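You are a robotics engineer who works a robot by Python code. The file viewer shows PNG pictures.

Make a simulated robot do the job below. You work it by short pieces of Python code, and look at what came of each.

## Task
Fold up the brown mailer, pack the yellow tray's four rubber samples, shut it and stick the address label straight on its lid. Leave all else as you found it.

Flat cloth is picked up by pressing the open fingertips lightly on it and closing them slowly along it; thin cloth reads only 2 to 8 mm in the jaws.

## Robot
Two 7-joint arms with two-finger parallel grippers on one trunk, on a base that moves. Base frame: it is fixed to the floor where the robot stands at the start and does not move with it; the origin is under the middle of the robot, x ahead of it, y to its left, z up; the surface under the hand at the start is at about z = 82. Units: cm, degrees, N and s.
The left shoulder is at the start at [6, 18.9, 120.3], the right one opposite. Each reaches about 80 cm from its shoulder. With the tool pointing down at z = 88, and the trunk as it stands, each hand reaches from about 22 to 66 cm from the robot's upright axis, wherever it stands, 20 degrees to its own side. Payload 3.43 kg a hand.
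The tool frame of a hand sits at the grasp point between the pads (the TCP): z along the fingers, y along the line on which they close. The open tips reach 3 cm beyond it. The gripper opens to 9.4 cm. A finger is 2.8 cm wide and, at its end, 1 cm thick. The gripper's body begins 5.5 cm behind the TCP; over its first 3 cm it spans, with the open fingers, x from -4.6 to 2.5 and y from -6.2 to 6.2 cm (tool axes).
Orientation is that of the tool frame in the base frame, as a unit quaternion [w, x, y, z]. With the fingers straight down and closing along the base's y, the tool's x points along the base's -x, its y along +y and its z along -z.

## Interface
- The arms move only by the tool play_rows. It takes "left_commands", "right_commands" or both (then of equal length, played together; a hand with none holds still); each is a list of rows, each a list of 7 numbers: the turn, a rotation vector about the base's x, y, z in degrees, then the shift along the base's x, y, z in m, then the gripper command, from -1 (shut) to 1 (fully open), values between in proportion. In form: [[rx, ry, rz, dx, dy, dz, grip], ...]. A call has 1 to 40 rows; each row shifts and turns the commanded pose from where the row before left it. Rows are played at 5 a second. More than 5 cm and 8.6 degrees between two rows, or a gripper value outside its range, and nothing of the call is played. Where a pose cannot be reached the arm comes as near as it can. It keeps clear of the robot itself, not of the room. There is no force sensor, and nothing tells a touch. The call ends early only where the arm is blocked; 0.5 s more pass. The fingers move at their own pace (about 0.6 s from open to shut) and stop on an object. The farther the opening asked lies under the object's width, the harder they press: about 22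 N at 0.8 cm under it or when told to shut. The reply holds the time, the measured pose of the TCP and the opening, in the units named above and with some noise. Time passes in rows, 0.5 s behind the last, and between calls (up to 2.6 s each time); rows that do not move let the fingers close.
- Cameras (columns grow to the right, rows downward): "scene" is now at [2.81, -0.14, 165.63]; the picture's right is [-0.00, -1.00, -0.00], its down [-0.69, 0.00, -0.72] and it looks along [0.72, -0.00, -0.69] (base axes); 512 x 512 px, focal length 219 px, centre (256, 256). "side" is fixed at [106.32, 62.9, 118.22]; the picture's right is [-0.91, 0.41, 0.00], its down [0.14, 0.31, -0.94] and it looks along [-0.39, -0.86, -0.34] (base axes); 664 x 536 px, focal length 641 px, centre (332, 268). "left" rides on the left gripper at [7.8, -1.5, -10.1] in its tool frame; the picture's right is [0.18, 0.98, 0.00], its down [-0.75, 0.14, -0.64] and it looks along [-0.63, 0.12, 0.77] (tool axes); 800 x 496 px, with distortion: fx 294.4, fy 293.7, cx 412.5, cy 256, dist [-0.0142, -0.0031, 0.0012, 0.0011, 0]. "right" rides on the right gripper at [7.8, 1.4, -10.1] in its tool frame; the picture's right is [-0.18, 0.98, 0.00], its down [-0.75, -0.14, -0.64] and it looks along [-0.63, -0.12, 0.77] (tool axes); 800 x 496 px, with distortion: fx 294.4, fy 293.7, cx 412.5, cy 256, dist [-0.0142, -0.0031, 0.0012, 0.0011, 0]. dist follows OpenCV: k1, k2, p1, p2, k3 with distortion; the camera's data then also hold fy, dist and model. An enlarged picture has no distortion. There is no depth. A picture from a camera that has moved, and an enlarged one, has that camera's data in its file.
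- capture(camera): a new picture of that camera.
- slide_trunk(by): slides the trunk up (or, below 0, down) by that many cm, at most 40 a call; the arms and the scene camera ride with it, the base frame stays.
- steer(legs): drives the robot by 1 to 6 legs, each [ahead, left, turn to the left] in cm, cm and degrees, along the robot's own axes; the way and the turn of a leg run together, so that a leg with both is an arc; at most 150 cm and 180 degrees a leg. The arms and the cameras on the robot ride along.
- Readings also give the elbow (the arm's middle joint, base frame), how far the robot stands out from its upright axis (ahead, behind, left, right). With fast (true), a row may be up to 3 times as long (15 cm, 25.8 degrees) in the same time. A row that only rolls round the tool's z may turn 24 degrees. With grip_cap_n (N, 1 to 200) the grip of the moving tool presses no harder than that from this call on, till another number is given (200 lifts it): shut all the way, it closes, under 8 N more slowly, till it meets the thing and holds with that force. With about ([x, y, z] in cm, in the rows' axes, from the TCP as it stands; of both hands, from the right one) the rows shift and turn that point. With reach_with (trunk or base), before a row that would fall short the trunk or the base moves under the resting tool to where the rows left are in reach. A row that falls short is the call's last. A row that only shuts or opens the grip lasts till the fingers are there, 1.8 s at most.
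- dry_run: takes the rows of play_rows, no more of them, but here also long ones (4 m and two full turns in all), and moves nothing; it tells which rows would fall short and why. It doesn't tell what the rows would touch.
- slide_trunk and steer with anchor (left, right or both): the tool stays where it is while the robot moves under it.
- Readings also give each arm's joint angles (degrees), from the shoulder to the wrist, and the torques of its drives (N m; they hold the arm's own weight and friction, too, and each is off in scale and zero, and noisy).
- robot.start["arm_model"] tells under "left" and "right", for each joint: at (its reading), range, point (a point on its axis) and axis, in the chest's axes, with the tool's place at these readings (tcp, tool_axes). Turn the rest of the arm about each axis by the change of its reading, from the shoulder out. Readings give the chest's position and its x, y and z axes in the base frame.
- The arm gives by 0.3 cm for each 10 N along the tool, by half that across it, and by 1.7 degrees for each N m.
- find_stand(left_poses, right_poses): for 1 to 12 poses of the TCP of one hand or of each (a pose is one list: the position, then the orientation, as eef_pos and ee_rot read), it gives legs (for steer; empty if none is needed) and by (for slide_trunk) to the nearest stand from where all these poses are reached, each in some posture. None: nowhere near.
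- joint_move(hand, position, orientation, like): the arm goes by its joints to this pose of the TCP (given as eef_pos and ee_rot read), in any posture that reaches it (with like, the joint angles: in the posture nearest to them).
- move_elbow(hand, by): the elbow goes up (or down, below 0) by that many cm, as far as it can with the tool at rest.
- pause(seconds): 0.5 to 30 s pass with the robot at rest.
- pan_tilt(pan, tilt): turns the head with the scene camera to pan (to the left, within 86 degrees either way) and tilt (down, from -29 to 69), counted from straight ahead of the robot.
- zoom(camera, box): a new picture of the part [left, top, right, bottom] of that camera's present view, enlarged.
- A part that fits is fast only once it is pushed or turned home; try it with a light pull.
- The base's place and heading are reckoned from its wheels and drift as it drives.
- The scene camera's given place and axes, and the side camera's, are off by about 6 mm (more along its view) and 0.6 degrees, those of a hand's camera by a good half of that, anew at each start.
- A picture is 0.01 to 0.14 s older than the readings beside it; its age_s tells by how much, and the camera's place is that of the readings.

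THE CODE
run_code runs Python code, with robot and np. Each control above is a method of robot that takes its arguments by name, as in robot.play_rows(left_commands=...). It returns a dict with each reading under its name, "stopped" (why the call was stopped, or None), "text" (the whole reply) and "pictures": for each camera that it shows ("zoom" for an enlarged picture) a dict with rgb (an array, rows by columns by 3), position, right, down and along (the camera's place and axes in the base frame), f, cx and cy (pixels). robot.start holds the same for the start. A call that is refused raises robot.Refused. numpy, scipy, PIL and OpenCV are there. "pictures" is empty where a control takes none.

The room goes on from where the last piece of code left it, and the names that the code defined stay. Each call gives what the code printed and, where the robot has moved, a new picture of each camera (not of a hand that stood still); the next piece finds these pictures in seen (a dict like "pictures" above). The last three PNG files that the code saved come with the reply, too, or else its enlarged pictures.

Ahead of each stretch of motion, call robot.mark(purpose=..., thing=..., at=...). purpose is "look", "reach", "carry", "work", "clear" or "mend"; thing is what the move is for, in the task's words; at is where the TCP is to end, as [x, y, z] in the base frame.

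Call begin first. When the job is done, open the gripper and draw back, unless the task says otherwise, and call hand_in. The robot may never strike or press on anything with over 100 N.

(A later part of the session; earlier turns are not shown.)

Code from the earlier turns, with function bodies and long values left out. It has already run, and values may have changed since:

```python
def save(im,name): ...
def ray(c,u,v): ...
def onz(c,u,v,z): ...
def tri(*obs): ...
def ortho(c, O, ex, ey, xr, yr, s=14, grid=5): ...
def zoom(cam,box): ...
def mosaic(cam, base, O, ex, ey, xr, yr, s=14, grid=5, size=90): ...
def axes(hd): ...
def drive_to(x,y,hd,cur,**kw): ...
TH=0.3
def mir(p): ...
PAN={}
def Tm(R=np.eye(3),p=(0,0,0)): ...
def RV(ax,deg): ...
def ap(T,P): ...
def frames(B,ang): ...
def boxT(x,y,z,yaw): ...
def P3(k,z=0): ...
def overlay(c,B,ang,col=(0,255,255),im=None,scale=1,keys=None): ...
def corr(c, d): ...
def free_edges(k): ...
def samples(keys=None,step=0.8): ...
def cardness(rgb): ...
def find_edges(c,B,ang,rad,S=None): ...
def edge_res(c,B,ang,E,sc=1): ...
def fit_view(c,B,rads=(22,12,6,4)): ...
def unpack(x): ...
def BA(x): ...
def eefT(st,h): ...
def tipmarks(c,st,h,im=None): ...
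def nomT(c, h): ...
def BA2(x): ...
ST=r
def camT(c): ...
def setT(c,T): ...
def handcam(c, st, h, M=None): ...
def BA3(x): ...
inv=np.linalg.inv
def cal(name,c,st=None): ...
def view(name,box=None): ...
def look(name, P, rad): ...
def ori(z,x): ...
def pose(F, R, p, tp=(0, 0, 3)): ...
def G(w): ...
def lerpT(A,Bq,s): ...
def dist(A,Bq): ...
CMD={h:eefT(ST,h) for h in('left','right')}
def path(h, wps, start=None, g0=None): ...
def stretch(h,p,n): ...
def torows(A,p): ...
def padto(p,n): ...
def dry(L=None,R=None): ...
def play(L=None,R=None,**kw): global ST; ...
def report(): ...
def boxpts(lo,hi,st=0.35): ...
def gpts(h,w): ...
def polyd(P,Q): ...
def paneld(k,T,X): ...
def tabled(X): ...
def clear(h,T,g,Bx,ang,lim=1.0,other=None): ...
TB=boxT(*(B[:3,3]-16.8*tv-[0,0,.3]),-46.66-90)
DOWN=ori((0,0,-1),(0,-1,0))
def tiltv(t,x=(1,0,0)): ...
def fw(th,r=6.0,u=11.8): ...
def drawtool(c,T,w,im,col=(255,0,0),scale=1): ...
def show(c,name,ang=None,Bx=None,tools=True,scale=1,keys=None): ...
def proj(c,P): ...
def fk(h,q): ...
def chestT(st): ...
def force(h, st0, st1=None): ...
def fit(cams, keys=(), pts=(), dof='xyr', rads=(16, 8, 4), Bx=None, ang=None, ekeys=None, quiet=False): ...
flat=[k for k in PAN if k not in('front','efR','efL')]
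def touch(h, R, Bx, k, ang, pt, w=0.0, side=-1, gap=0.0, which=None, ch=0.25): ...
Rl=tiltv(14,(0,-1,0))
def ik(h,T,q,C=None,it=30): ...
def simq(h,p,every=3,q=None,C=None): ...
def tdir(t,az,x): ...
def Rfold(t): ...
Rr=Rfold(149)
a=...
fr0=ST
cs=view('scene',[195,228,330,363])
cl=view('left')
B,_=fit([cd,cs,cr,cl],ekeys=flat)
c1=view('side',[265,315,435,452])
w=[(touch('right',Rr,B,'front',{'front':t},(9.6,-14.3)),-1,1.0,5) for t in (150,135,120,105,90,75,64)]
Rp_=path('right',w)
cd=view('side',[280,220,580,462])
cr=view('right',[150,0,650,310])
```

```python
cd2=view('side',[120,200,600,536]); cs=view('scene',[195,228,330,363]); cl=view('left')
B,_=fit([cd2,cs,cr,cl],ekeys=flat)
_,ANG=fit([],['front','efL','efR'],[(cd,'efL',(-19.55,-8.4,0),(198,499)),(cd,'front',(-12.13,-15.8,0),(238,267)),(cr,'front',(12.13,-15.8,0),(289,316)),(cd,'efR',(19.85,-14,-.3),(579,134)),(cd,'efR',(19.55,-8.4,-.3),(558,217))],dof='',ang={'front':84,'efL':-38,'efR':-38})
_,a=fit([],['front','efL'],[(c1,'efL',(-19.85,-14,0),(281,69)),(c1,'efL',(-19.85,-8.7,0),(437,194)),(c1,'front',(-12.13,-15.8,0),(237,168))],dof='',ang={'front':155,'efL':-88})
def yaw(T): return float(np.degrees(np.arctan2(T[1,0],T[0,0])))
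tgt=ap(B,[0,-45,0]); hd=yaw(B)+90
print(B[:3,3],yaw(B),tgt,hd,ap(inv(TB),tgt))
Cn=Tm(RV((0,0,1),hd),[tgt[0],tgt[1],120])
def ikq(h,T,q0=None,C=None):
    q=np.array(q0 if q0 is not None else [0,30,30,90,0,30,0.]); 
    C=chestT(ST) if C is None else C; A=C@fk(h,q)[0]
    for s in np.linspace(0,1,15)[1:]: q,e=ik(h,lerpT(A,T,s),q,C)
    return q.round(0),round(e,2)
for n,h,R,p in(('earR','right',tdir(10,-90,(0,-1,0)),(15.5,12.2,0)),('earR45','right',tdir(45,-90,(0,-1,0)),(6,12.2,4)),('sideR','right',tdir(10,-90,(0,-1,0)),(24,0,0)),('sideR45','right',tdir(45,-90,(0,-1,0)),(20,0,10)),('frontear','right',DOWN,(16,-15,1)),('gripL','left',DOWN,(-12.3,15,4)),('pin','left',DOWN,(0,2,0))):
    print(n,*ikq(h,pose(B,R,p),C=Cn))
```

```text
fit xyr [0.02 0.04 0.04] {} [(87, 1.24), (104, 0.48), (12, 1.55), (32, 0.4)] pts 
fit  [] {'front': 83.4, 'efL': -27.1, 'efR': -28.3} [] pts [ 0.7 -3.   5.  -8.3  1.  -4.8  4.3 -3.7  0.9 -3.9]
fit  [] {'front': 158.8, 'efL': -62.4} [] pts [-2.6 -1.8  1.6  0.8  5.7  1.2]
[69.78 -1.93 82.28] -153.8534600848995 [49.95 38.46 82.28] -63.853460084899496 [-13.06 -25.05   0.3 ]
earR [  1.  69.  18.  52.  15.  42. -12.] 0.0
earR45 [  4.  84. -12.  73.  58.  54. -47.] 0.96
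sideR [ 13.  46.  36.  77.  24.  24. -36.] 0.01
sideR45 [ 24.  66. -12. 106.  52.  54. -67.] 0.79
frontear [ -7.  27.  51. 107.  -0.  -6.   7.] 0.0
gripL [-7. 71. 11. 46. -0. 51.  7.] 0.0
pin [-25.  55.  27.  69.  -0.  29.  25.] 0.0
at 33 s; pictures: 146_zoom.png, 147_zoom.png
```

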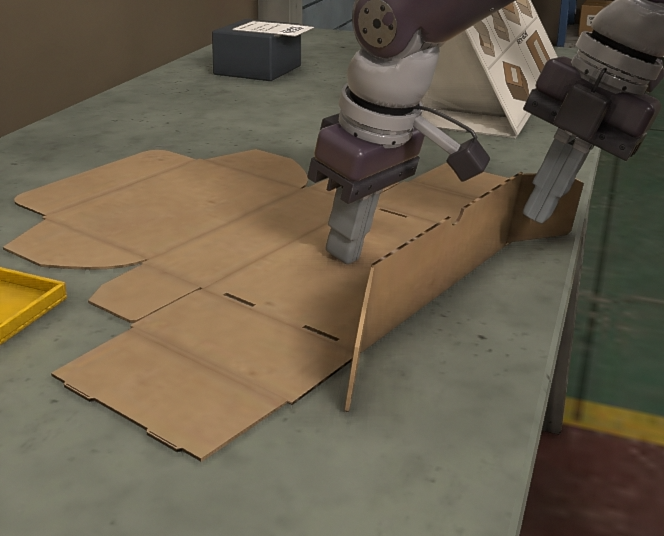

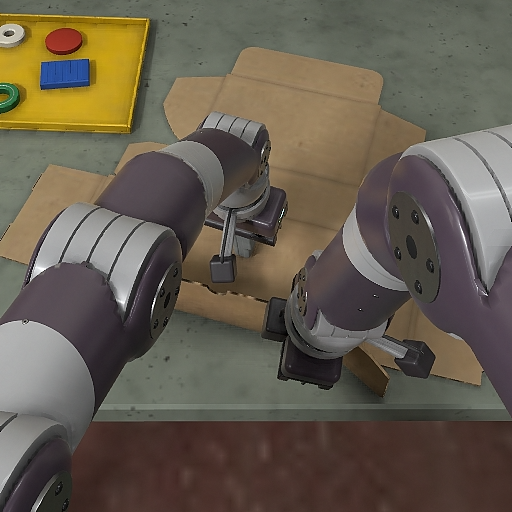

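```python
Bn=TB@boxT(1.0,4.8,0.3,0)
print(Bn[:3,3],yaw(Bn),ap(inv(Bn),[29.32,44.59,0]))
fa=ANG['front']
def onpanel(Bx,k,ang,pt): return ap(inv(Bx)@frames(Bx,ang)[k],[pt[0],pt[1],-TH/2])
Rg=tiltv(90-fa)
gp=onpanel(B,'front',ANG,(0,-8.16-3.0)); up=-Rg[:,2]
print(gp)
Rw=[(pose(B,tdir(15,-33,(1,0.05,0)),(8.5,-11.8,9.3)),G(1.5),2.0),(pose(B,Rg,gp+up*6.3+[0.5,0,0]),G(3.4),2.2),(pose(B,Rg,gp),G(3.0),1.5)]
def Lo(t,f=12): # left tool: leaning t toward +u, f forward
    return RV((1,0,0),f)@ori((np.sin(np.radians(t)),0,-np.cos(np.radians(t))),(0,-1,0))
Lhov=pose(Bn,Lo(30),(-22,12.2,6.5),(0,3.75,3))
Lw=[(pose(B,Rl,(-1,3,3)),-1,1.5),(Lhov,G(7.5),2.6,6)]
Lp=path('left',Lw); Rp_=path('right',Rw)
print(len(Lp),len(Rp_))
n=max(len(Lp),len(Rp_))
for i in range(n):
    a=padto(Lp,n)[i];b=padto(Rp_,n)[i]
    print(i,clear('left',*a,B,ANG),clear('right',*b,B,ANG,other=a))
simq('left',Lp);q=simq('right',Rp_)
dry(L=Lp)
GRP=inv(B)@Rw[-1][0]
drag=[(lerpT(B,Bn,s)@GRP,-1,1.5) for s in np.linspace(0,1,6)[1:]]
for s in np.linspace(0,1,6):
    F=frames(lerpT(B,Bn,s),ANG); P=np.vstack([ap(inv(TB)@F[k],P3(k)) for k in('tuck','dustL')]); print(s,np.hypot(np.maximum(P[:,0]+13.8,0),np.maximum(40.5-P[:,1],0)).min().round(1),end='; ')
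simq('right',path('right',drag,start=Rw[-1][0],g0=-1),q=q)
```

```text
[60.21  7.1  82.28] -136.66 [ -3.27 -48.46 -82.28]
[-0.   -8.5   2.83]
11 11
0 ['f+/table 0.98', 'f+/base 0.68', 'f-/table 0.98', 'f-/base 0.68'] ['hands 3.8']
1 [] ['hands 3.7']
2 [] ['hands 3.1']
3 [] ['hands 2.8']
4 [] ['hands 2.9']
5 [] ['hands 2.9']
6 [] ['hands 2.7']
7 [] ['hands 4.1']
8 [] []
9 [] []
10 [] []
0 [-21.  90.  -2.  33.  -0.  45.   1.] 
3 [-16.  76.   5.  46.   8.  39.  -5.] 
6 [ -6.  65.  12.  57.  29.  36. -27.] 
9 [  5.  61.  16.  60.  43.  43. -43.] 
10 [  9.  60.  16.  60.  46.  47. -46.] 
0 [-15.  29.  41.  91.  12.   1. -76.] 
3 [-19.  39.  22.  91.  -7.  17. -49.] 
6 [-23.  52.  14.  75.  -7.  35. -43.] 
9 [-23.  58.  15.  70.  -8.  32. -43.] 
10 [-23.  61.  14.  68.  -8.  32. -43.] 
left 11 rows: every row is in reach
0.0 3.2; 0.2 1.8; 0.4 1.4; 0.6000000000000001 0.0; 0.8 3.1; 1.0 3.7; 0 [-23.  58.  16.  72.  -9.  29. -43.] 
3 [-24.  51.  22.  82. -11.  21. -45.] 
6 [-25.  44.  26.  91. -14.  13. -45.] 
9 [-26.  37.  34.  96. -24.   7. -40.]
at 33 s; pictures: scene, side
```

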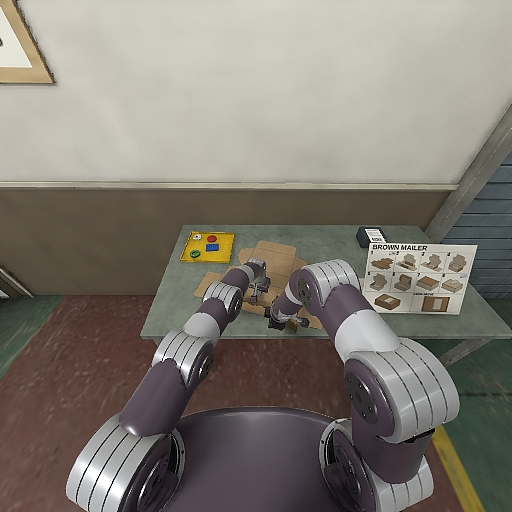

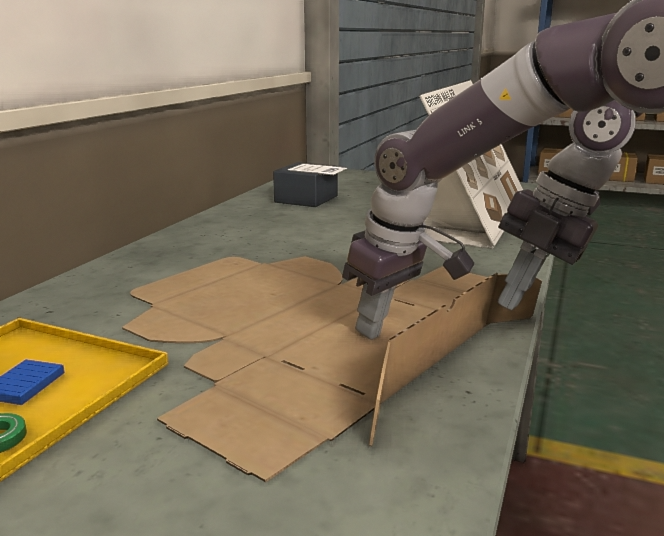

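```python
Rp2=stretch('right',Rp_[:3],5)+Rp_[3:]
robot.mark(purpose='reach',thing='brown mailer front wall',at=Rp_[-1][0][:3,3].tolist())
play(L=Lp,R=Rp2)
cr=view('right'); show(cr,'a.png')
```

```text
left tip(box) [-16.79  -6.66   8.44] err [-0.04  0.07  0.1 ] 0.4 deg w 7.54 q [8.9, 58.6, 18.0, 60.7, 46.2, 46.5, -46.9] tau [0.58, -15.83, -11.3, -4.33, 0.79, 0.38, -0.03]
right tip(box) [-0.08 -8.47  2.84] err [0.09 0.01 0.01] 0.3 deg w 3.03 q [-23.3, 56.4, 22.9, 63.1, -8.1, 32.9, -42.2] tau [0.04, -16.8, -9.61, -4.31, -0.1, -0.14, 0.05]
t 36.3 chest [29.41, 44.46, 119.63]
at 36 s; pictures: scene, right, left, side, a.png
```

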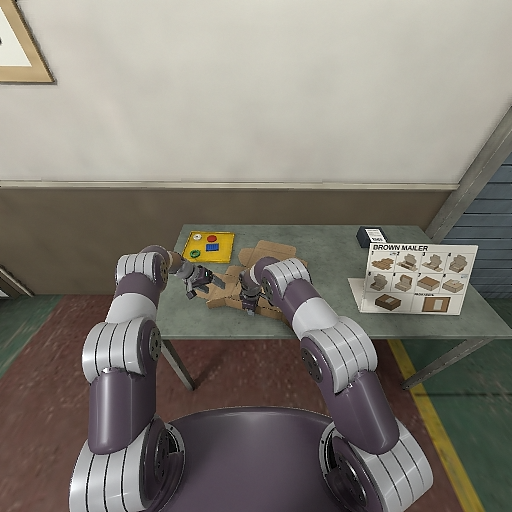

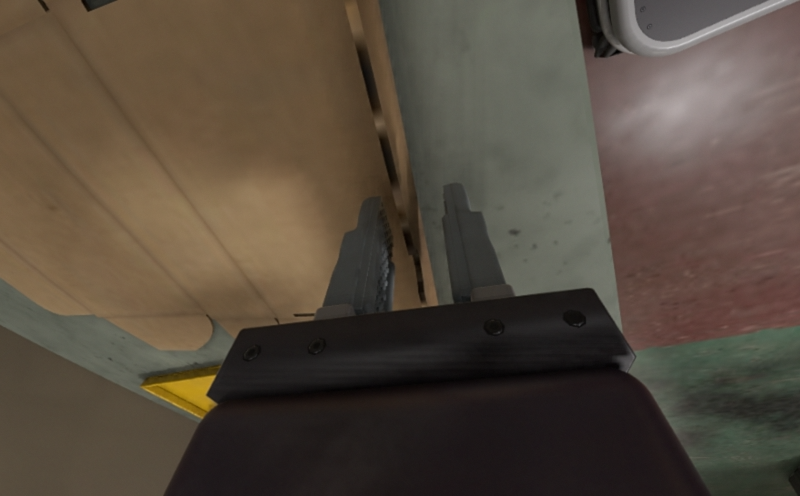

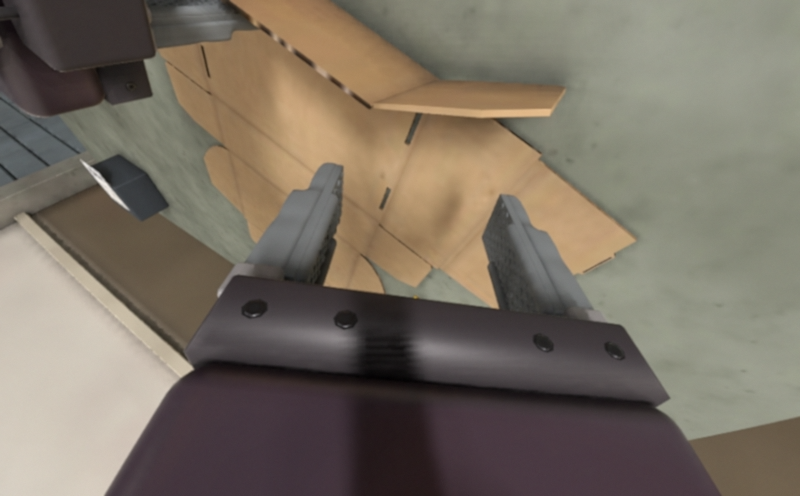

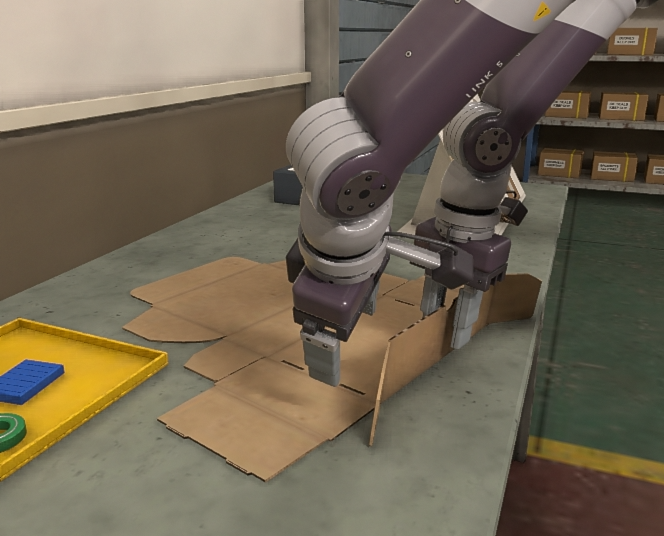

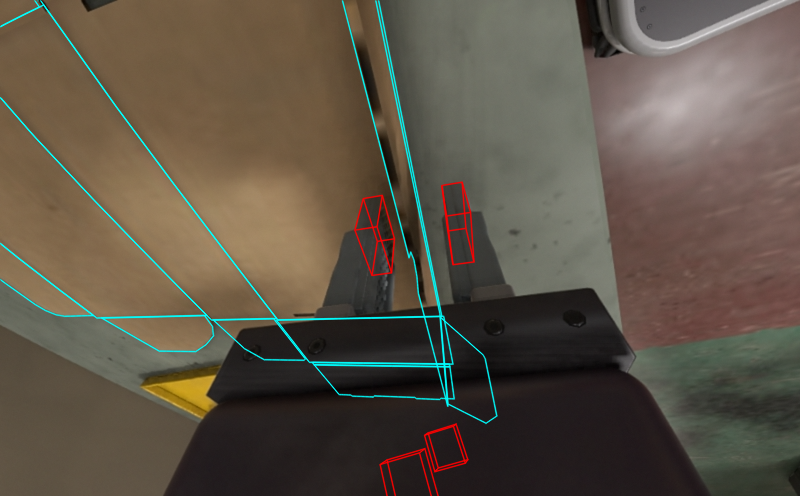

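```python
T0=CMD['right']; GRP=inv(B)@T0
def mixB(s):
    A=lerpT(B,Bn,s**2.2); piv=np.array([0,-8.16,0])
    p=ap(B,piv)*(1-s)+ap(Bn,piv)*s
    A[:3,3]=p-A[:3,:3]@piv; return A
for s in np.linspace(0,1,9):
    F=frames(mixB(s),ANG); P=np.vstack([ap(inv(TB)@F[k],P3(k)) for k in('tuck','dustL')]); print(np.hypot(np.maximum(P[:,0]+13.8,0),np.maximum(40.5-P[:,1],0)).min().round(1),end='; ')
Rx=RV((1,0,0),10); pv_=np.array([0,-4.15,-0.3]); TILT=Tm(Rx,pv_-Rx@pv_)
hp=np.array([0,-8.16,-0.15]); dsh=Bn[:3,:3]@(ap(TILT,hp)-hp); print(dsh)
Tend=Bn@GRP; Tsee=Tm(np.eye(3),dsh)@Tend
ss=(1-np.cos(np.linspace(0,np.pi,17)[1:]))/2
Rp_=[(T0,-1)]*4+[(mixB(s)@GRP,-1) for s in ss]+[(lerpT(Tend,Tsee,s),-1) for s in(.35,.7,1)]
dry(R=Rp_)
robot.mark(purpose='carry',thing='brown mailer',at=Tsee[:3,3].tolist())
play(R=Rp_)
B=Bn@TILT; ANG.update(front=fa+10,back=-7,lid=-6,tuck=-1)
cd=view('side',[230,200,664,536]); cl=view('left'); cs=view('scene',[195,235,330,370])
show(cd,'a.png');show(cl,'b.png');show(cs,'c.png',scale=1.5)
```

```text
3.2; 3.5; 3.5; 3.2; 3.5; 2.6; 1.5; 3.8; 3.7; [ 0.02 -0.03 -0.7 ]
right 23 rows: every row is in reach
left tip(box) [-16.78  -6.67   8.42] err [-0.05  0.07  0.08] 0.4 deg w 7.54 q [8.9, 58.9, 17.9, 60.4, 46.1, 46.6, -46.7] tau [0.52, -16.71, -11.19, -4.78, 0.82, 0.33, -0.04]
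right tip(box) [  7.13 -20.42   2.47] err [-0.02  0.    0.33] 0.4 deg w 0.71 q [-26.1, 32.8, 42.5, 90.9, -22.3, 8.2, -41.2] tau [-0.06, -10.23, -7.07, -2.03, -0.03, -0.03, 0.04]
t 41.4 chest [29.42, 44.52, 119.66]
at 41 s; pictures: scene, right, side, a.png, b.png, c.png
```

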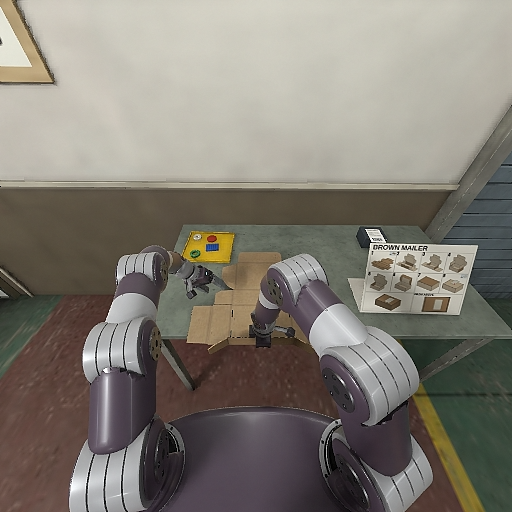

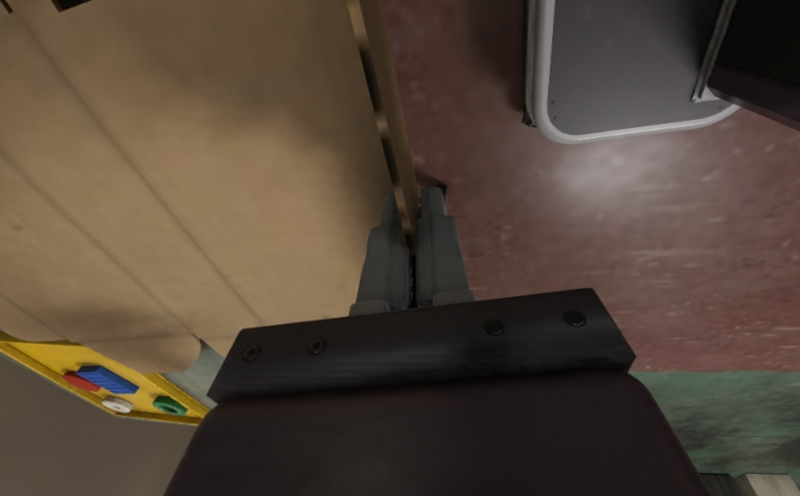

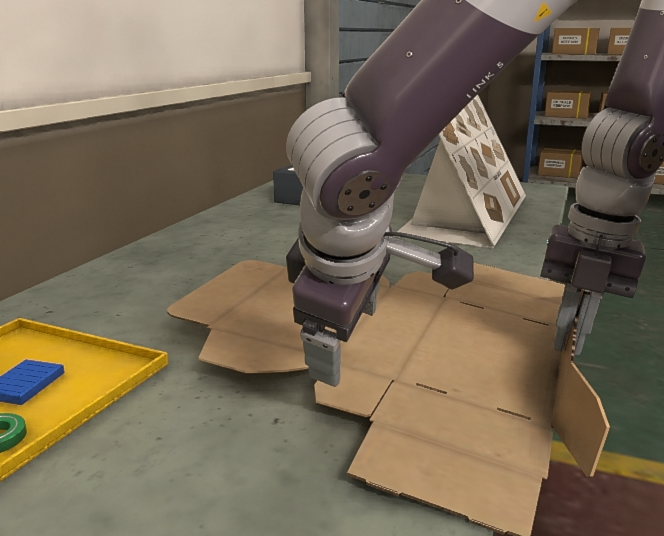

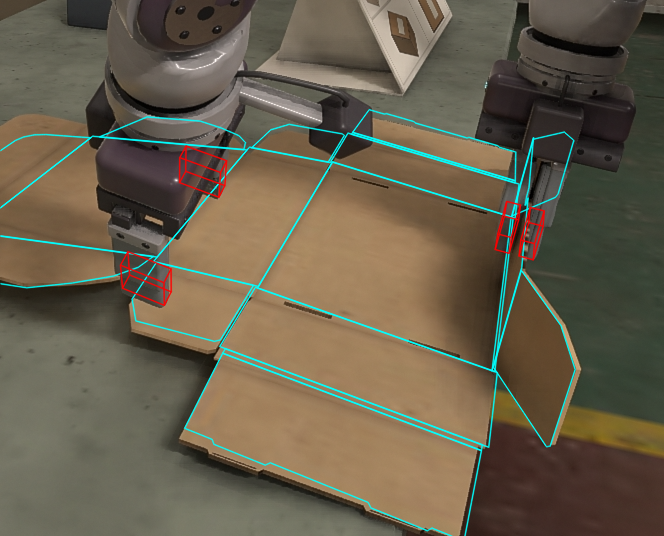

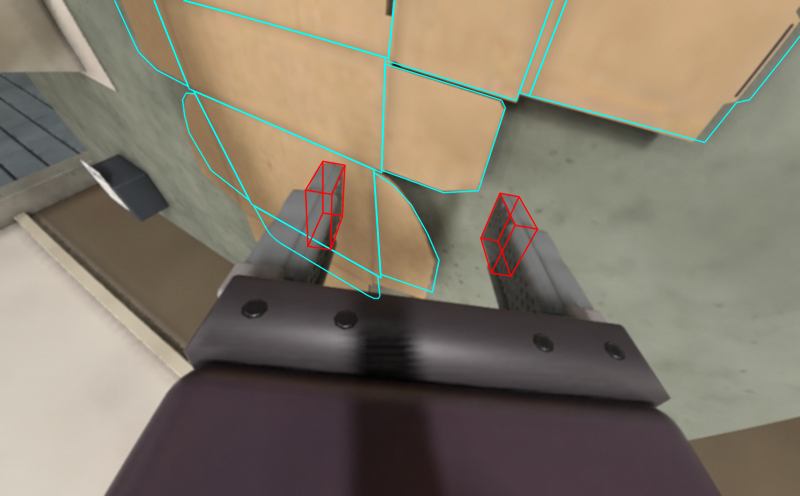

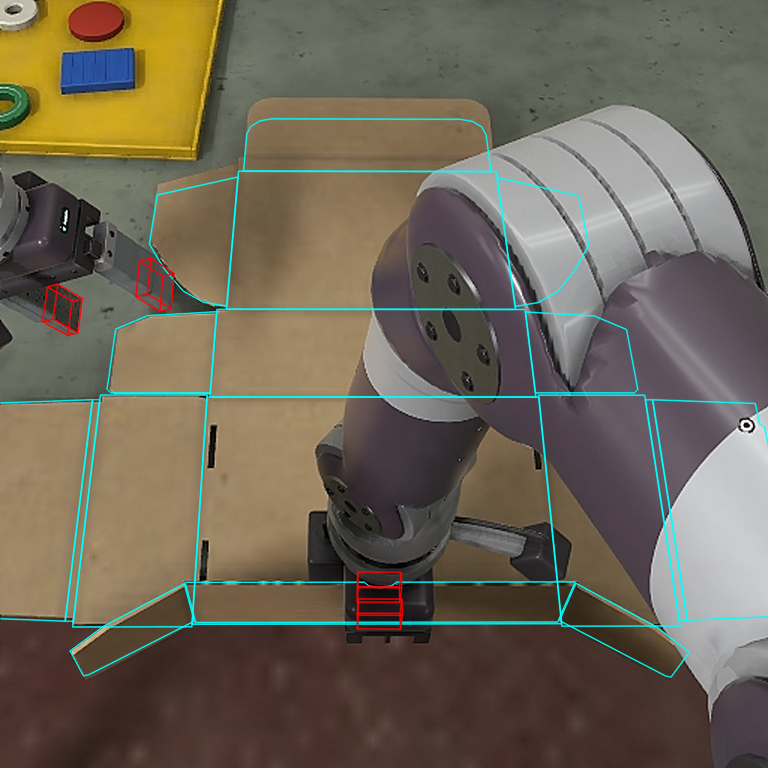

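```python
save(view('right',[330,160,490,259])['rgb'],'c.png')
cd=view('side',[150,230,530,536])
ek=[k for k in flat]
Bt,at=fit([cd,cs,cl],['back','lid'],dof='xyzar',ekeys=ek,rads=(20,10,5))
show(cd,'a.png',at,Bt);show(cl,'b.png',at,Bt)
print(ap(inv(Bn)@frames(Bt,at)['ebL'],P3('ebL',-TH)))
```

```text
fit xyzar [ 0.04  0.13 -0.44 -2.82 -0.25] {'back': -2.0, 'lid': -1.1} [(52, 0.55), (83, 0.37), (63, 0.38)] pts 
[[-12.17  15.89   1.73]
 [-17.6   15.54   1.7 ]
 [-19.99  14.29   1.58]
 [-20.01   8.95   1.09]
 [-19.71   8.65   1.07]
 [-12.2    8.62   1.06]]
at 41 s; pictures: c.png, a.png, b.png
```

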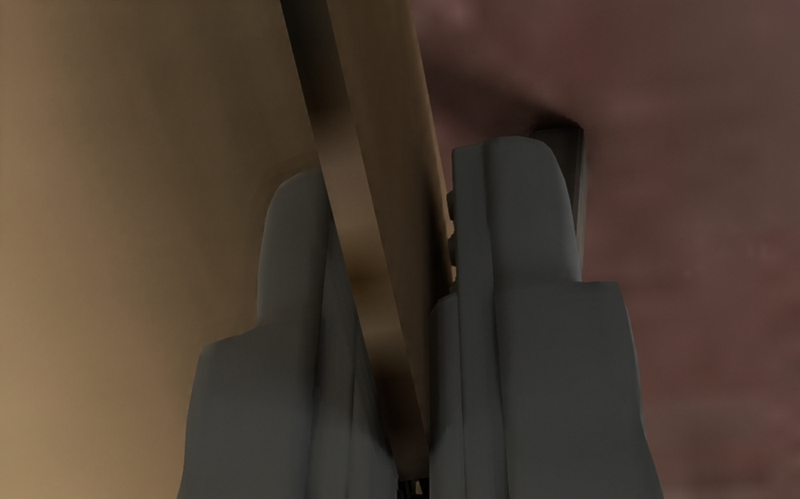

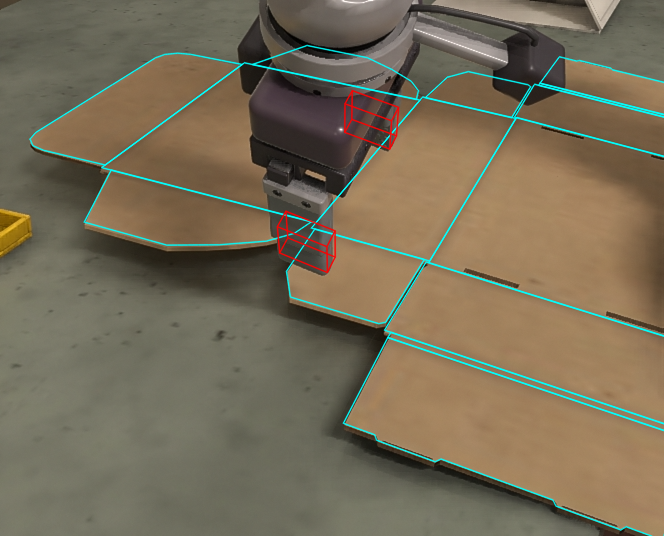

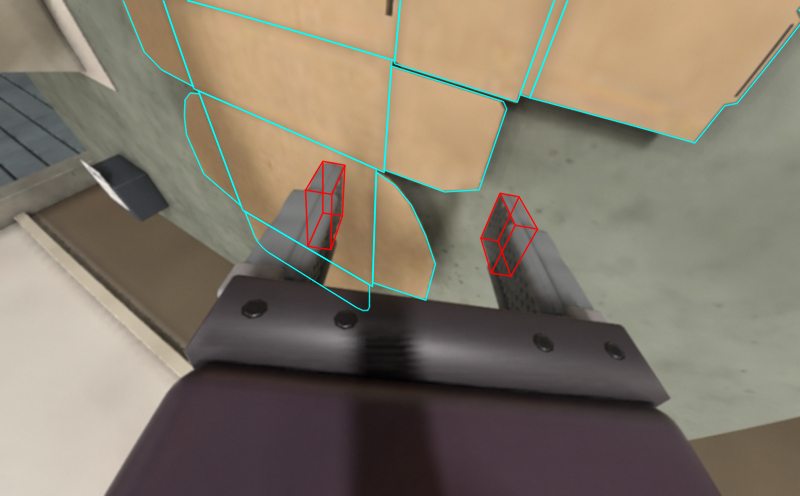

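```python
ANG.update(back=at['back'],lid=at['lid'],tuck=0)
Bflat=Bn@Tm(RV((0,0,1),-0.25),(0.06,0.1,0))
def tiltB(a):
    R=RV((1,0,0),a); return Bflat@Tm(R,pv_-R@pv_)
B=tiltB(11.3)
Tsee2=Tm(np.eye(3),(0,0,-0.33))@Tsee
def earpose(Bx,e,t,w,f=12,depth=1.9,gap=0.0,ang=None):
    # left tool with its outer pad on the free edge of the left back ear
    a=dict(ang or ANG); a['ebL']=e
    P=ap(frames(Bx,a)['ebL'],[-20.09,12.2,-TH]); R=Bflat[:3,:3]@Lo(t,f)
    return Tm(R,P-R@np.array([0,w/2-gap,3-depth]))
TA=earpose(B,0,30,7.5,gap=0.45,depth=1.9)
print(clear('left',TA,G(7.5),B,ANG,lim=1.5))
Lp=path('left',[(Tm(np.eye(3),Bflat[:3,:3]@[-0.8,0,2.0])@TA,G(7.5),1.2),(TA,G(7.5),0.8)]); Rp_=path('right',[(Tsee2,-1,0.15)])
for a in Lp: print(clear('left',*a,B,ANG,lim=0.8))
dry(L=Lp)
robot.mark(purpose='reach',thing='brown mailer back left ear',at=TA[:3,3].tolist())
play(L=Lp,R=Rp_)
cd=view('side',[150,230,530,536]); cl=view('left'); cs=view('scene',[195,235,330,370])
Bt,at=fit([cd,cs,cl],['back','lid'],dof='xyzar',ekeys=ek,rads=(20,10,5))
show(view('side',[260,310,440,455]),'a.png',at,Bt);show(cl,'b.png',at,Bt)
print(ap(inv(Bflat)@frames(Bt,at)['ebL'],P3('ebL',-TH)),clear('left',eefT(ST,'left'),G(7.5),Bt,at,lim=1.5))
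```

```text
['f+/table 0.46', 'f+/ebL 0.42']
[]
[]
[]
['f+/ebL 0.21']
['f+/ebL 0.23']
['f+/ebL 0.32']
['f+/table 0.46', 'f+/ebL 0.42']
left 7 rows: every row is in reach
left tip(box) [-16.27  12.07  -0.43] err [-0.09  0.07 -0.02] 0.2 deg w 7.54 q [6.1, 67.0, 18.5, 54.9, 49.3, 43.2, -48.3] tau [0.52, -16.66, -10.28, -4.15, 0.85, 0.34, -0.06]
right tip(box) [-0.02 -7.99  3.06] err [-0.02  0.01  0.43] 0.3 deg w 0.71 q [-26.1, 33.2, 42.9, 90.2, -22.8, 8.0, -40.8] tau [0.18, -10.64, -6.41, -2.56, -0.2, -0.24, 0.15]
t 43.2 chest [29.41, 44.51, 119.65]
fit xyzar [-0.15  0.01 -0.06  1.91 -0.08] {'back': -1.8, 'lid': -2.6} [(65, 0.51), (69, 0.52), (48, 1.02)] pts 
[[-12.41  15.4    3.84]
 [-17.84  15.04   3.76]
 [-20.22  13.8    3.51]
 [-20.23   8.55   2.45]
 [-19.92   8.25   2.39]
 [-12.42   8.24   2.39]] ['f+/table 0.44', 'f+/ebL 0.49', 'f-/back 1.35', 'f-/ebL 1.21']
at 43 s; pictures: scene, right, left, side, a.png, b.png
```

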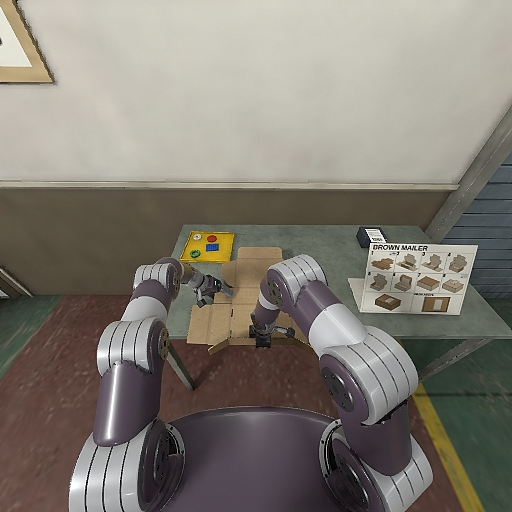

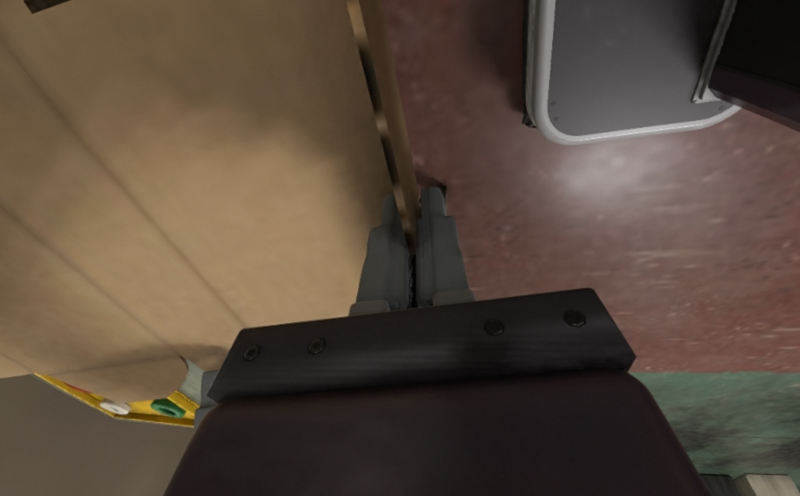

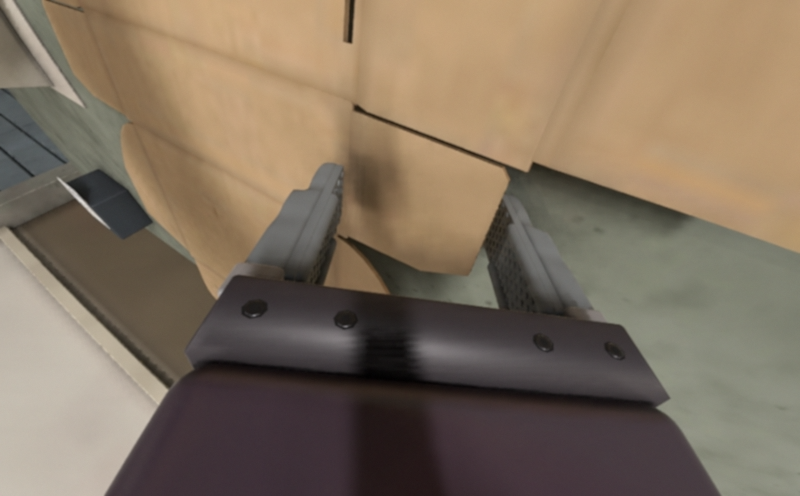

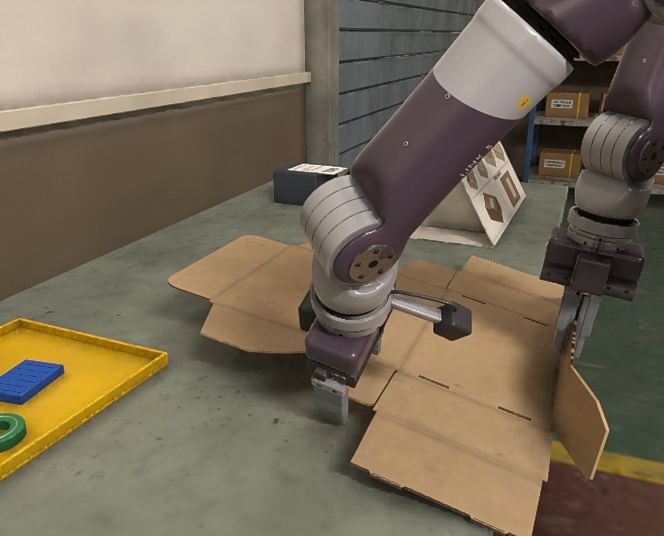

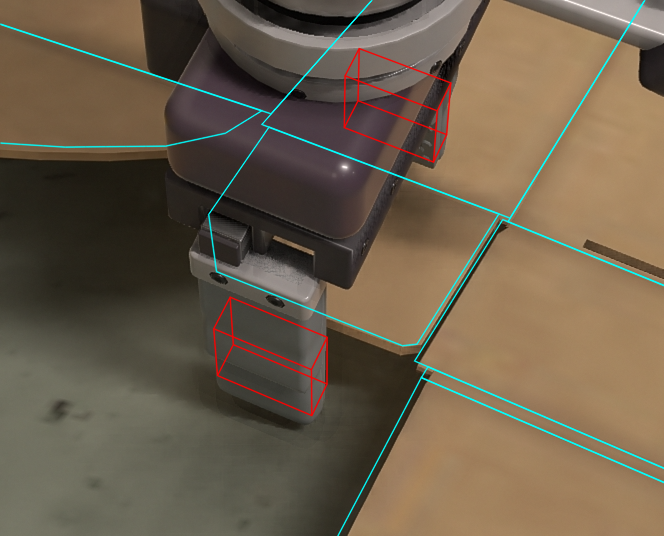

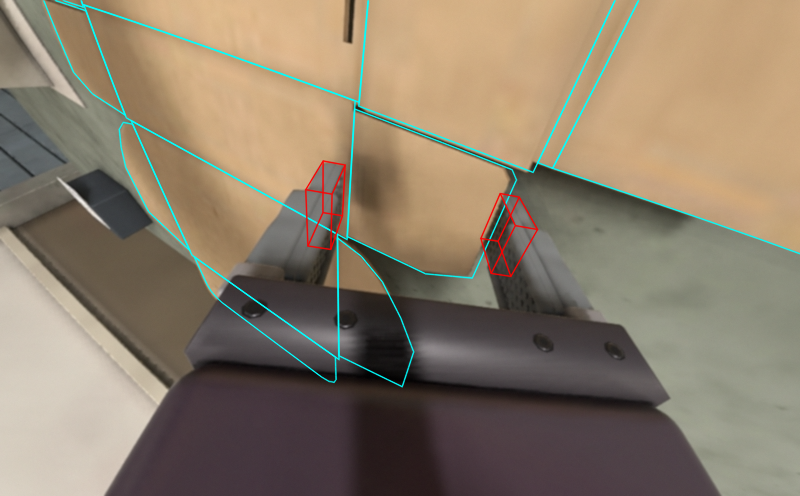

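```python
ANG.update(back=-1.5,lid=-1.5)
es=[0,8,16,24,32,40,48,56,64,72,80,86]
Lp=[];Rp_=[]
for e in es:
    tl=np.interp(e,[8,60],[13,0]); t=np.interp(e,[24,86],[30,2]); w=np.interp(e,[32,86],[7.5,2.0])
    a=dict(ANG); a['back']=a['lid']=-1.5*tl/13; a['ebL']=e
    T=earpose(tiltB(tl),e,t,w,gap=-0.1,depth=np.interp(e,[0,40,86],[2.3,2.0,2.2]),ang=a)
    Lp.append((T,G(w))); Rp_.append((lerpT(Tend,Tsee2,tl/13),-1))
    print(e,ap(inv(Bflat)@T,[0,0,3]),clear('left',T,G(w),tiltB(tl),a,lim=0.6))
Lp=stretch('left',Lp,16);Rp_=stretch('right',Rp_,16)
dry(L=Lp); simq('left',Lp)
```

```text
0 [-15.61  11.81   3.21] ['f+/ebL -0.07']
8 [-15.58  11.59   4.33] ['f+/ebL -0.02']
16 [-15.4   11.54   4.9 ] ['f+/ebL -0.07']
24 [-15.08  11.55   5.43] ['f+/ebL -0.07']
32 [-14.62  11.66   5.64] ['f+/ebL -0.10']
40 [-14.41  11.86   5.63] ['f+/ebL -0.10']
48 [-14.08  12.1    5.48] ['f+/ebL -0.10']
56 [-13.68  12.36   5.26] ['f+/ebL -0.11']
64 [-13.23  12.53   5.24] ['f+/ebL -0.11']
72 [-12.73  12.59   5.42] ['f+/ebL -0.11']
80 [-12.2   12.63   5.51] ['f+/ebL -0.11']
86 [-11.79  12.65   5.52] ['f+/ebL -0.10']
left 16 rows: every row is in reach
0 [  5.  67.  18.  55.  49.  43. -47.] 
3 [  5.  63.  19.  58.  49.  43. -47.] 
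6 [  2.  60.  19.  61.  45.  39. -41.] 
9 [ -2.  60.  16.  62.  33.  33. -27.] 
12 [-7. 62. 13. 63. 16. 30. -8.] 
15 [-11.  63.  11.  63.  -1.  31.  11.]
at 43 s; pictures: scene, side
```

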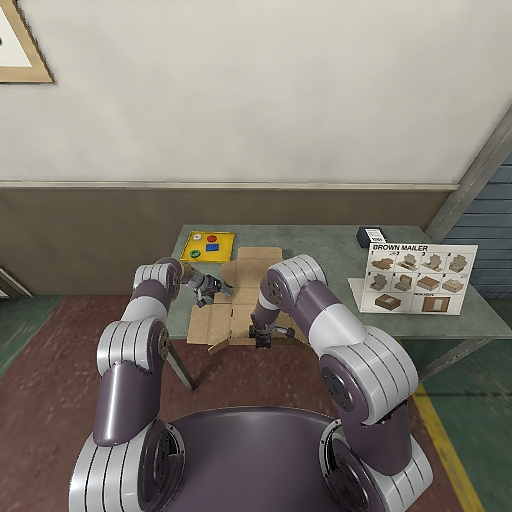

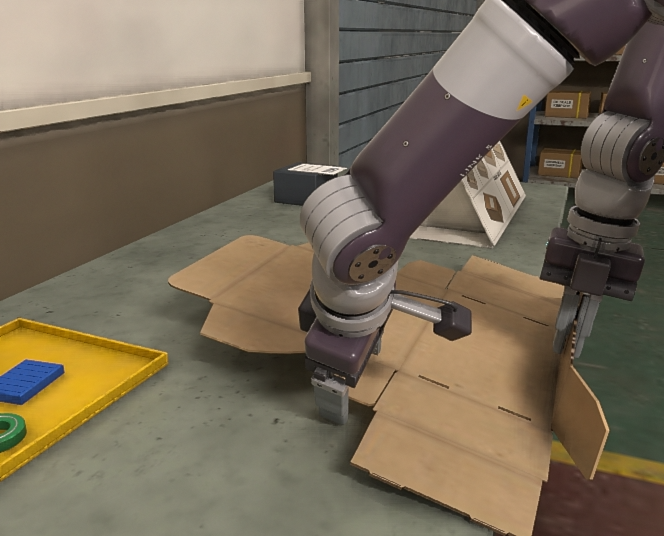

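```python
Tg=pose(Bflat,Lo(0,12),(-12.3,12.6,5.5))
Lp=Lp[:14]+[(lerpT(Lp[13][0],Tg,0.55),G(2.4)),(Tg,G(1.8))]
robot.mark(purpose='work',thing='brown mailer back left ear',at=Tg[:3,3].tolist())
play(L=Lp,R=Rp_)
B=Bflat.copy(); ANG.update(back=0,lid=0,ebL=84,front=84)
cd=view('side',[150,230,530,536]); cl=view('left'); cs=view('scene',[195,235,330,370])
ek=[k for k in flat if k!='ebL']
Bt,at=fit([cd,cs,cl],dof='xyzar',ekeys=ek,rads=(12,8,5))
show(view('side',[260,240,500,434]),'a.png',at,Bt);show(cl,'b.png',at,Bt)
```

```text
left tip(box) [-12.37  13.22   1.94] err [-0.04  0.18 -0.2 ] 0.3 deg w 1.79 q [-11.6, 61.8, 12.0, 63.2, -4.0, 31.1, 13.9] tau [0.39, -16.09, -10.67, -4.4, 0.47, -0.08, -0.07]
right tip(box) [-0.   -7.74  3.73] err [ 0.09 -0.11  0.12] 0.4 deg w 0.71 q [-26.3, 32.6, 41.4, 91.8, -21.1, 8.7, -42.0] tau [-0.49, -12.31, -8.54, -2.83, -0.17, -0.47, -0.22]
t 47.4 chest [29.43, 44.42, 119.69]
fit xyzar [-0.11  0.07 -0.28  0.03 -0.44] {} [(90, 0.39), (41, 0.54), (49, 0.19)] pts
at 48 s; pictures: scene, right, left, side, a.png, b.png
```

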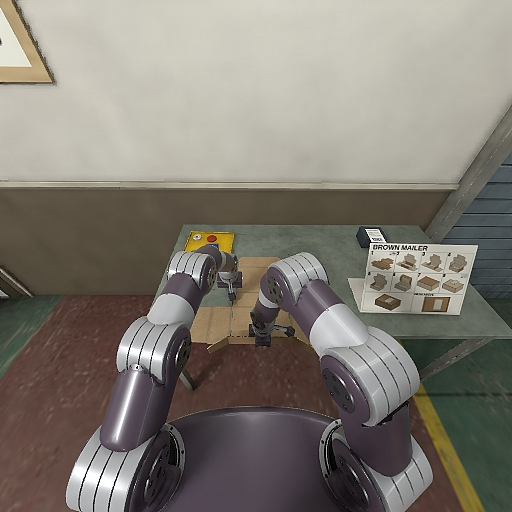

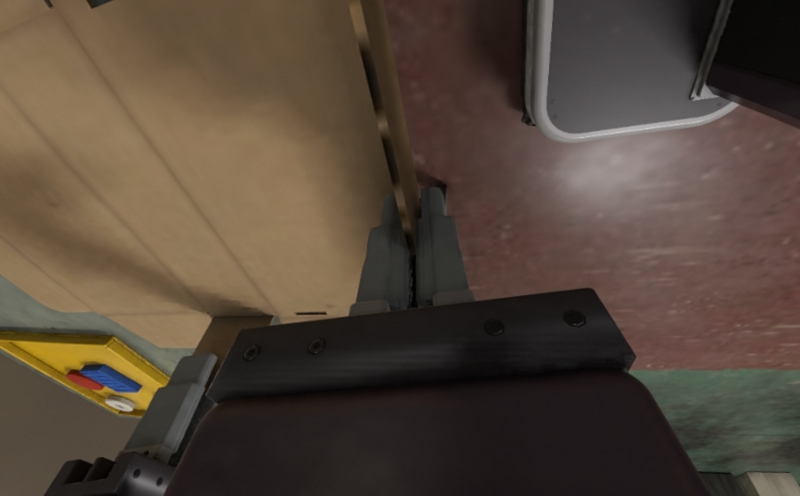

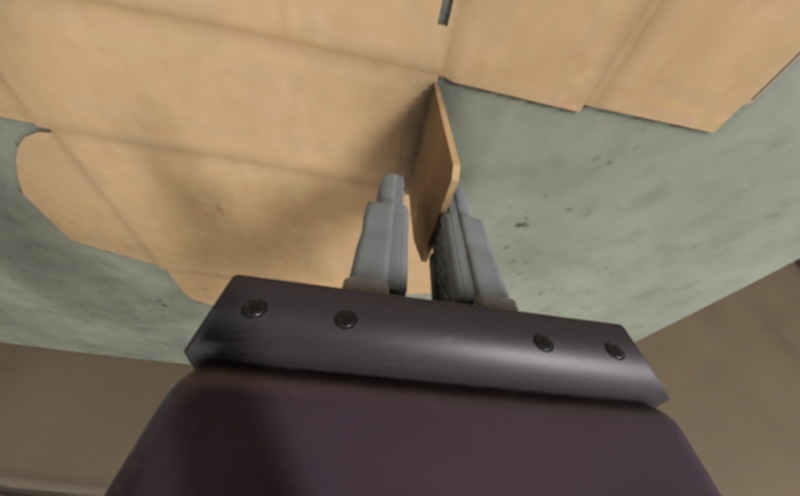

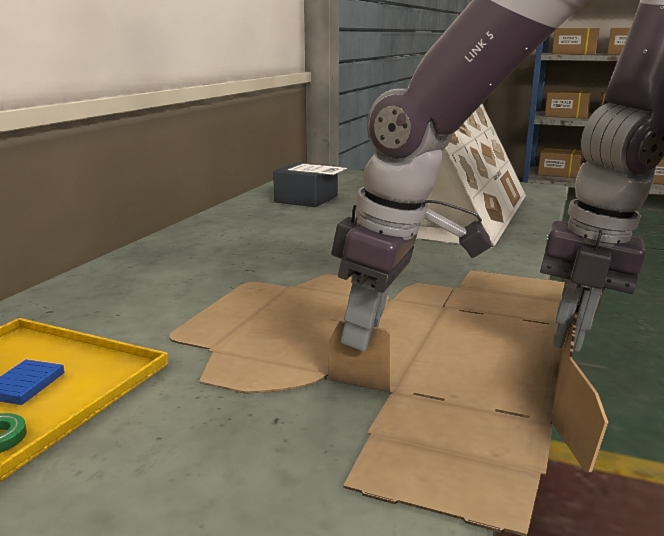

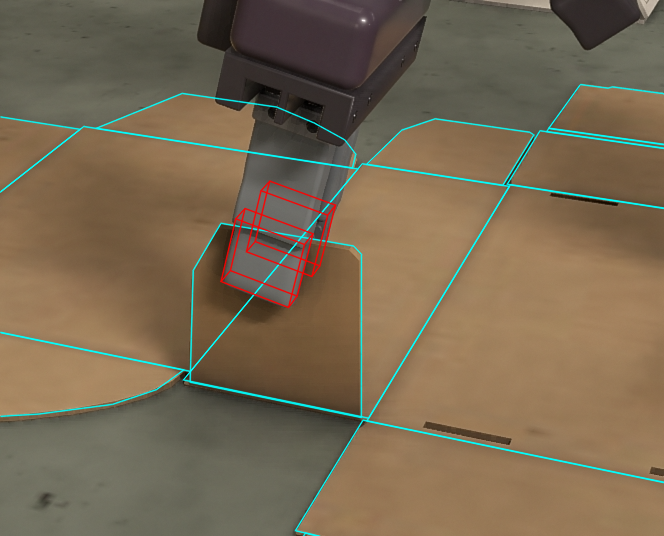

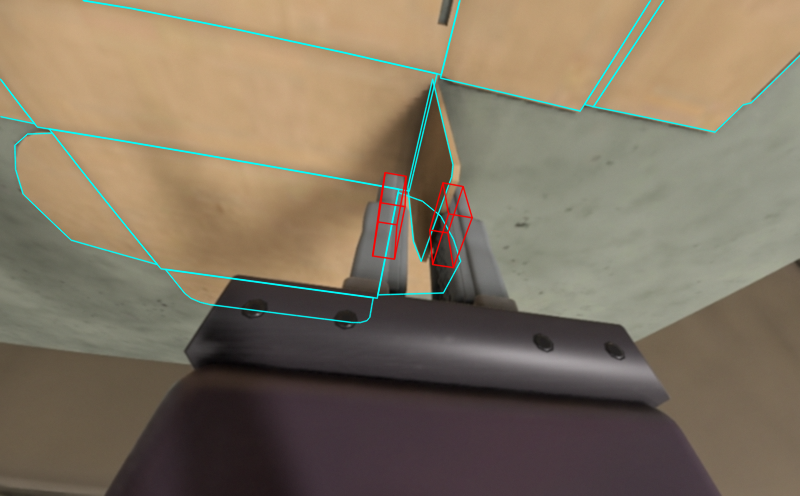

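```python
ZV=np.array([0,0,-0.28]); _fit0=fit; _ov0=overlay
def fit(*a,Bx=None,**k):
    Bq,ang=_fit0(*a,Bx=Tm(np.eye(3),ZV)@(B if Bx is None else Bx),**k); return Tm(np.eye(3),-ZV)@Bq,ang
def overlay(c,Bx,ang,**k): return _ov0(c,Tm(np.eye(3),ZV)@Bx,ang,**k)
B,_=fit([cd,cs,cl],ekeys=ek,rads=(8,5))
print(ap(inv(B)@eefT(ST,'left'),[0,0,3]))
gx,gz=np.meshgrid(np.linspace(-1.35,1.35,10),np.linspace(-2.5,2.95,28)); PADP=np.stack([gx.ravel(),0*gx.ravel(),gz.ravel()],1)
T=inv(B)@CMD['left']; T[0,3]=-12.28; seq=[]
ths=np.arange(0,91,2.0)
for th0,th1 in zip(ths[:-1],ths[1:]):
    F0=frames(np.eye(4),{'back':th0,'ebL':90})['ebL']; F1=frames(np.eye(4),{'back':th1,'ebL':90})['ebL']
    Q=ap(inv(F0)@T,PADP); m=polyd(PAN['ebL'],Q[:,:2])<0
    cpad=PADP[m].mean(0); cw=ap(F1,Q[m].mean(0))
    R=Lo(0,np.interp(th1,[0,55,90],[12,12,0])); T=Tm(R,cw-R@cpad); seq.append((th1,T))
    if th1%10==0: print(th1,ap(T,[0,0,3]),Q[m].mean(0)[:2],m.sum(),clear('left',B@T,G(0.3),B,{**ANG,'back':th1,'ebL':90},lim=1.0,other=(CMD['right'],-1)))
```

```text
fit xyr [-0.09  0.09 -0.43] {} [(90, 0.35), (41, 0.52), (49, 0.24)] pts 
[-12.38  12.26   5.3 ]
10.0 [-12.28  11.2    6.09] [-18.96  12.19] 111 ['f+/ebL 0.01', 'f-/ebL -0.01']
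20.0 [-12.28   9.89   6.47] [-18.97  12.24] 112 ['f+/ebL 0.01', 'f-/ebL -0.01']
30.0 [-12.28   8.53   6.63] [-18.98  12.3 ] 113 ['f+/ebL 0.01', 'f-/ebL -0.01']
40.0 [-12.28   7.15   6.55] [-18.99  12.36] 114 ['f+/ebL 0.01', 'f-/ebL -0.01', 'hands 4.9']
50.0 [-12.28   5.8    6.25] [-19.02  12.45] 117 ['f+/ebL 0.01', 'f-/ebL -0.01', 'hands 4.4']
60.0 [-12.28   4.47   5.72] [-19.03  12.5 ] 119 ['f+/ebL 0.01', 'f-/ebL -0.01', 'hands 4.3']
70.0 [-12.28   3.19   4.98] [-19.04  12.62] 122 ['f+/ebL 0.01', 'f-/ebL -0.01', 'hands 4.3']
80.0 [-12.28   2.03   4.06] [-19.    12.78] 120 ['f+/ebL 0.01', 'f-/ebL -0.01', 'hands 4.3']
90.0 [-12.28   1.01   2.99] [-18.93  12.99] 120 ['f+/ebL 0.01', 'f-/ebL -0.01', 'hands 4.3']
at 48 s; pictures: none, as the robot has not moved
```

```python
T0=CMD['left'].copy(); T0[:3,3]+=B[:3,0]*(-12.28-ap(inv(B),T0[:3,3])[0])
robot.mark(purpose='work',thing='brown mailer back wall',at=(B@seq[-1][1])[:3,3].tolist())
freeL=ST
play(L=[(T0,-1)]*5,grip_cap_n=10)
Lp=path('left',[(B@Tm(np.eye(3),(0,0,-0.1*min(th/10,1)))@T,-1,0.65) for th,T in seq])
print(len(Lp))
play(L=Lp); print(force('left',freeL))
ANG.update(back=90,ebL=90)
cd=view('side'); cl=view('left'); cs=view('scene',[195,235,330,370])
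show(cd,'a.png');show(cl,'b.png');show(cs,'c.png',scale=1.5)
```

```text
left tip(box) [-12.43  12.29   5.47] err [ 0.03  0.2  -0.02] 0.7 deg w 0.24 q [-11.6, 61.6, 12.1, 63.4, -3.9, 31.0, 13.5] tau [0.24, -16.3, -11.58, -4.69, 0.44, -0.17, -0.02]
right tip(box) [ 0.12 -8.53  2.95] err [ 0.11 -0.1   0.12] 0.5 deg w 0.71 q [-26.3, 32.6, 41.3, 91.9, -21.0, 8.6, -42.2] tau [-0.27, -12.04, -8.32, -2.78, -0.13, -0.32, -0.09]
t 49.5 chest [29.44, 44.42, 119.69]
19
left tip(box) [-12.27   0.74   3.11] err [-0.19  0.19  0.22] 0.3 deg w 0.34 q [-13.2, 52.1, 19.9, 79.1, 0.1, 28.7, 11.7] tau [0.94, -10.54, -8.44, -3.97, 0.33, -0.86, -0.06]
right tip(box) [ 0.13 -8.52  2.96] err [ 0.11 -0.11  0.13] 0.6 deg w 0.71 q [-26.2, 32.7, 41.5, 91.4, -21.4, 8.8, -41.8] tau [-0.52, -12.28, -8.19, -2.17, -0.11, -0.01, -0.16]
t 53.8 chest [29.14, 44.56, 119.68]
[ -0.41   3.9  -14.  ]
at 54 s; pictures: scene, left, side, a.png, b.png, c.png
```

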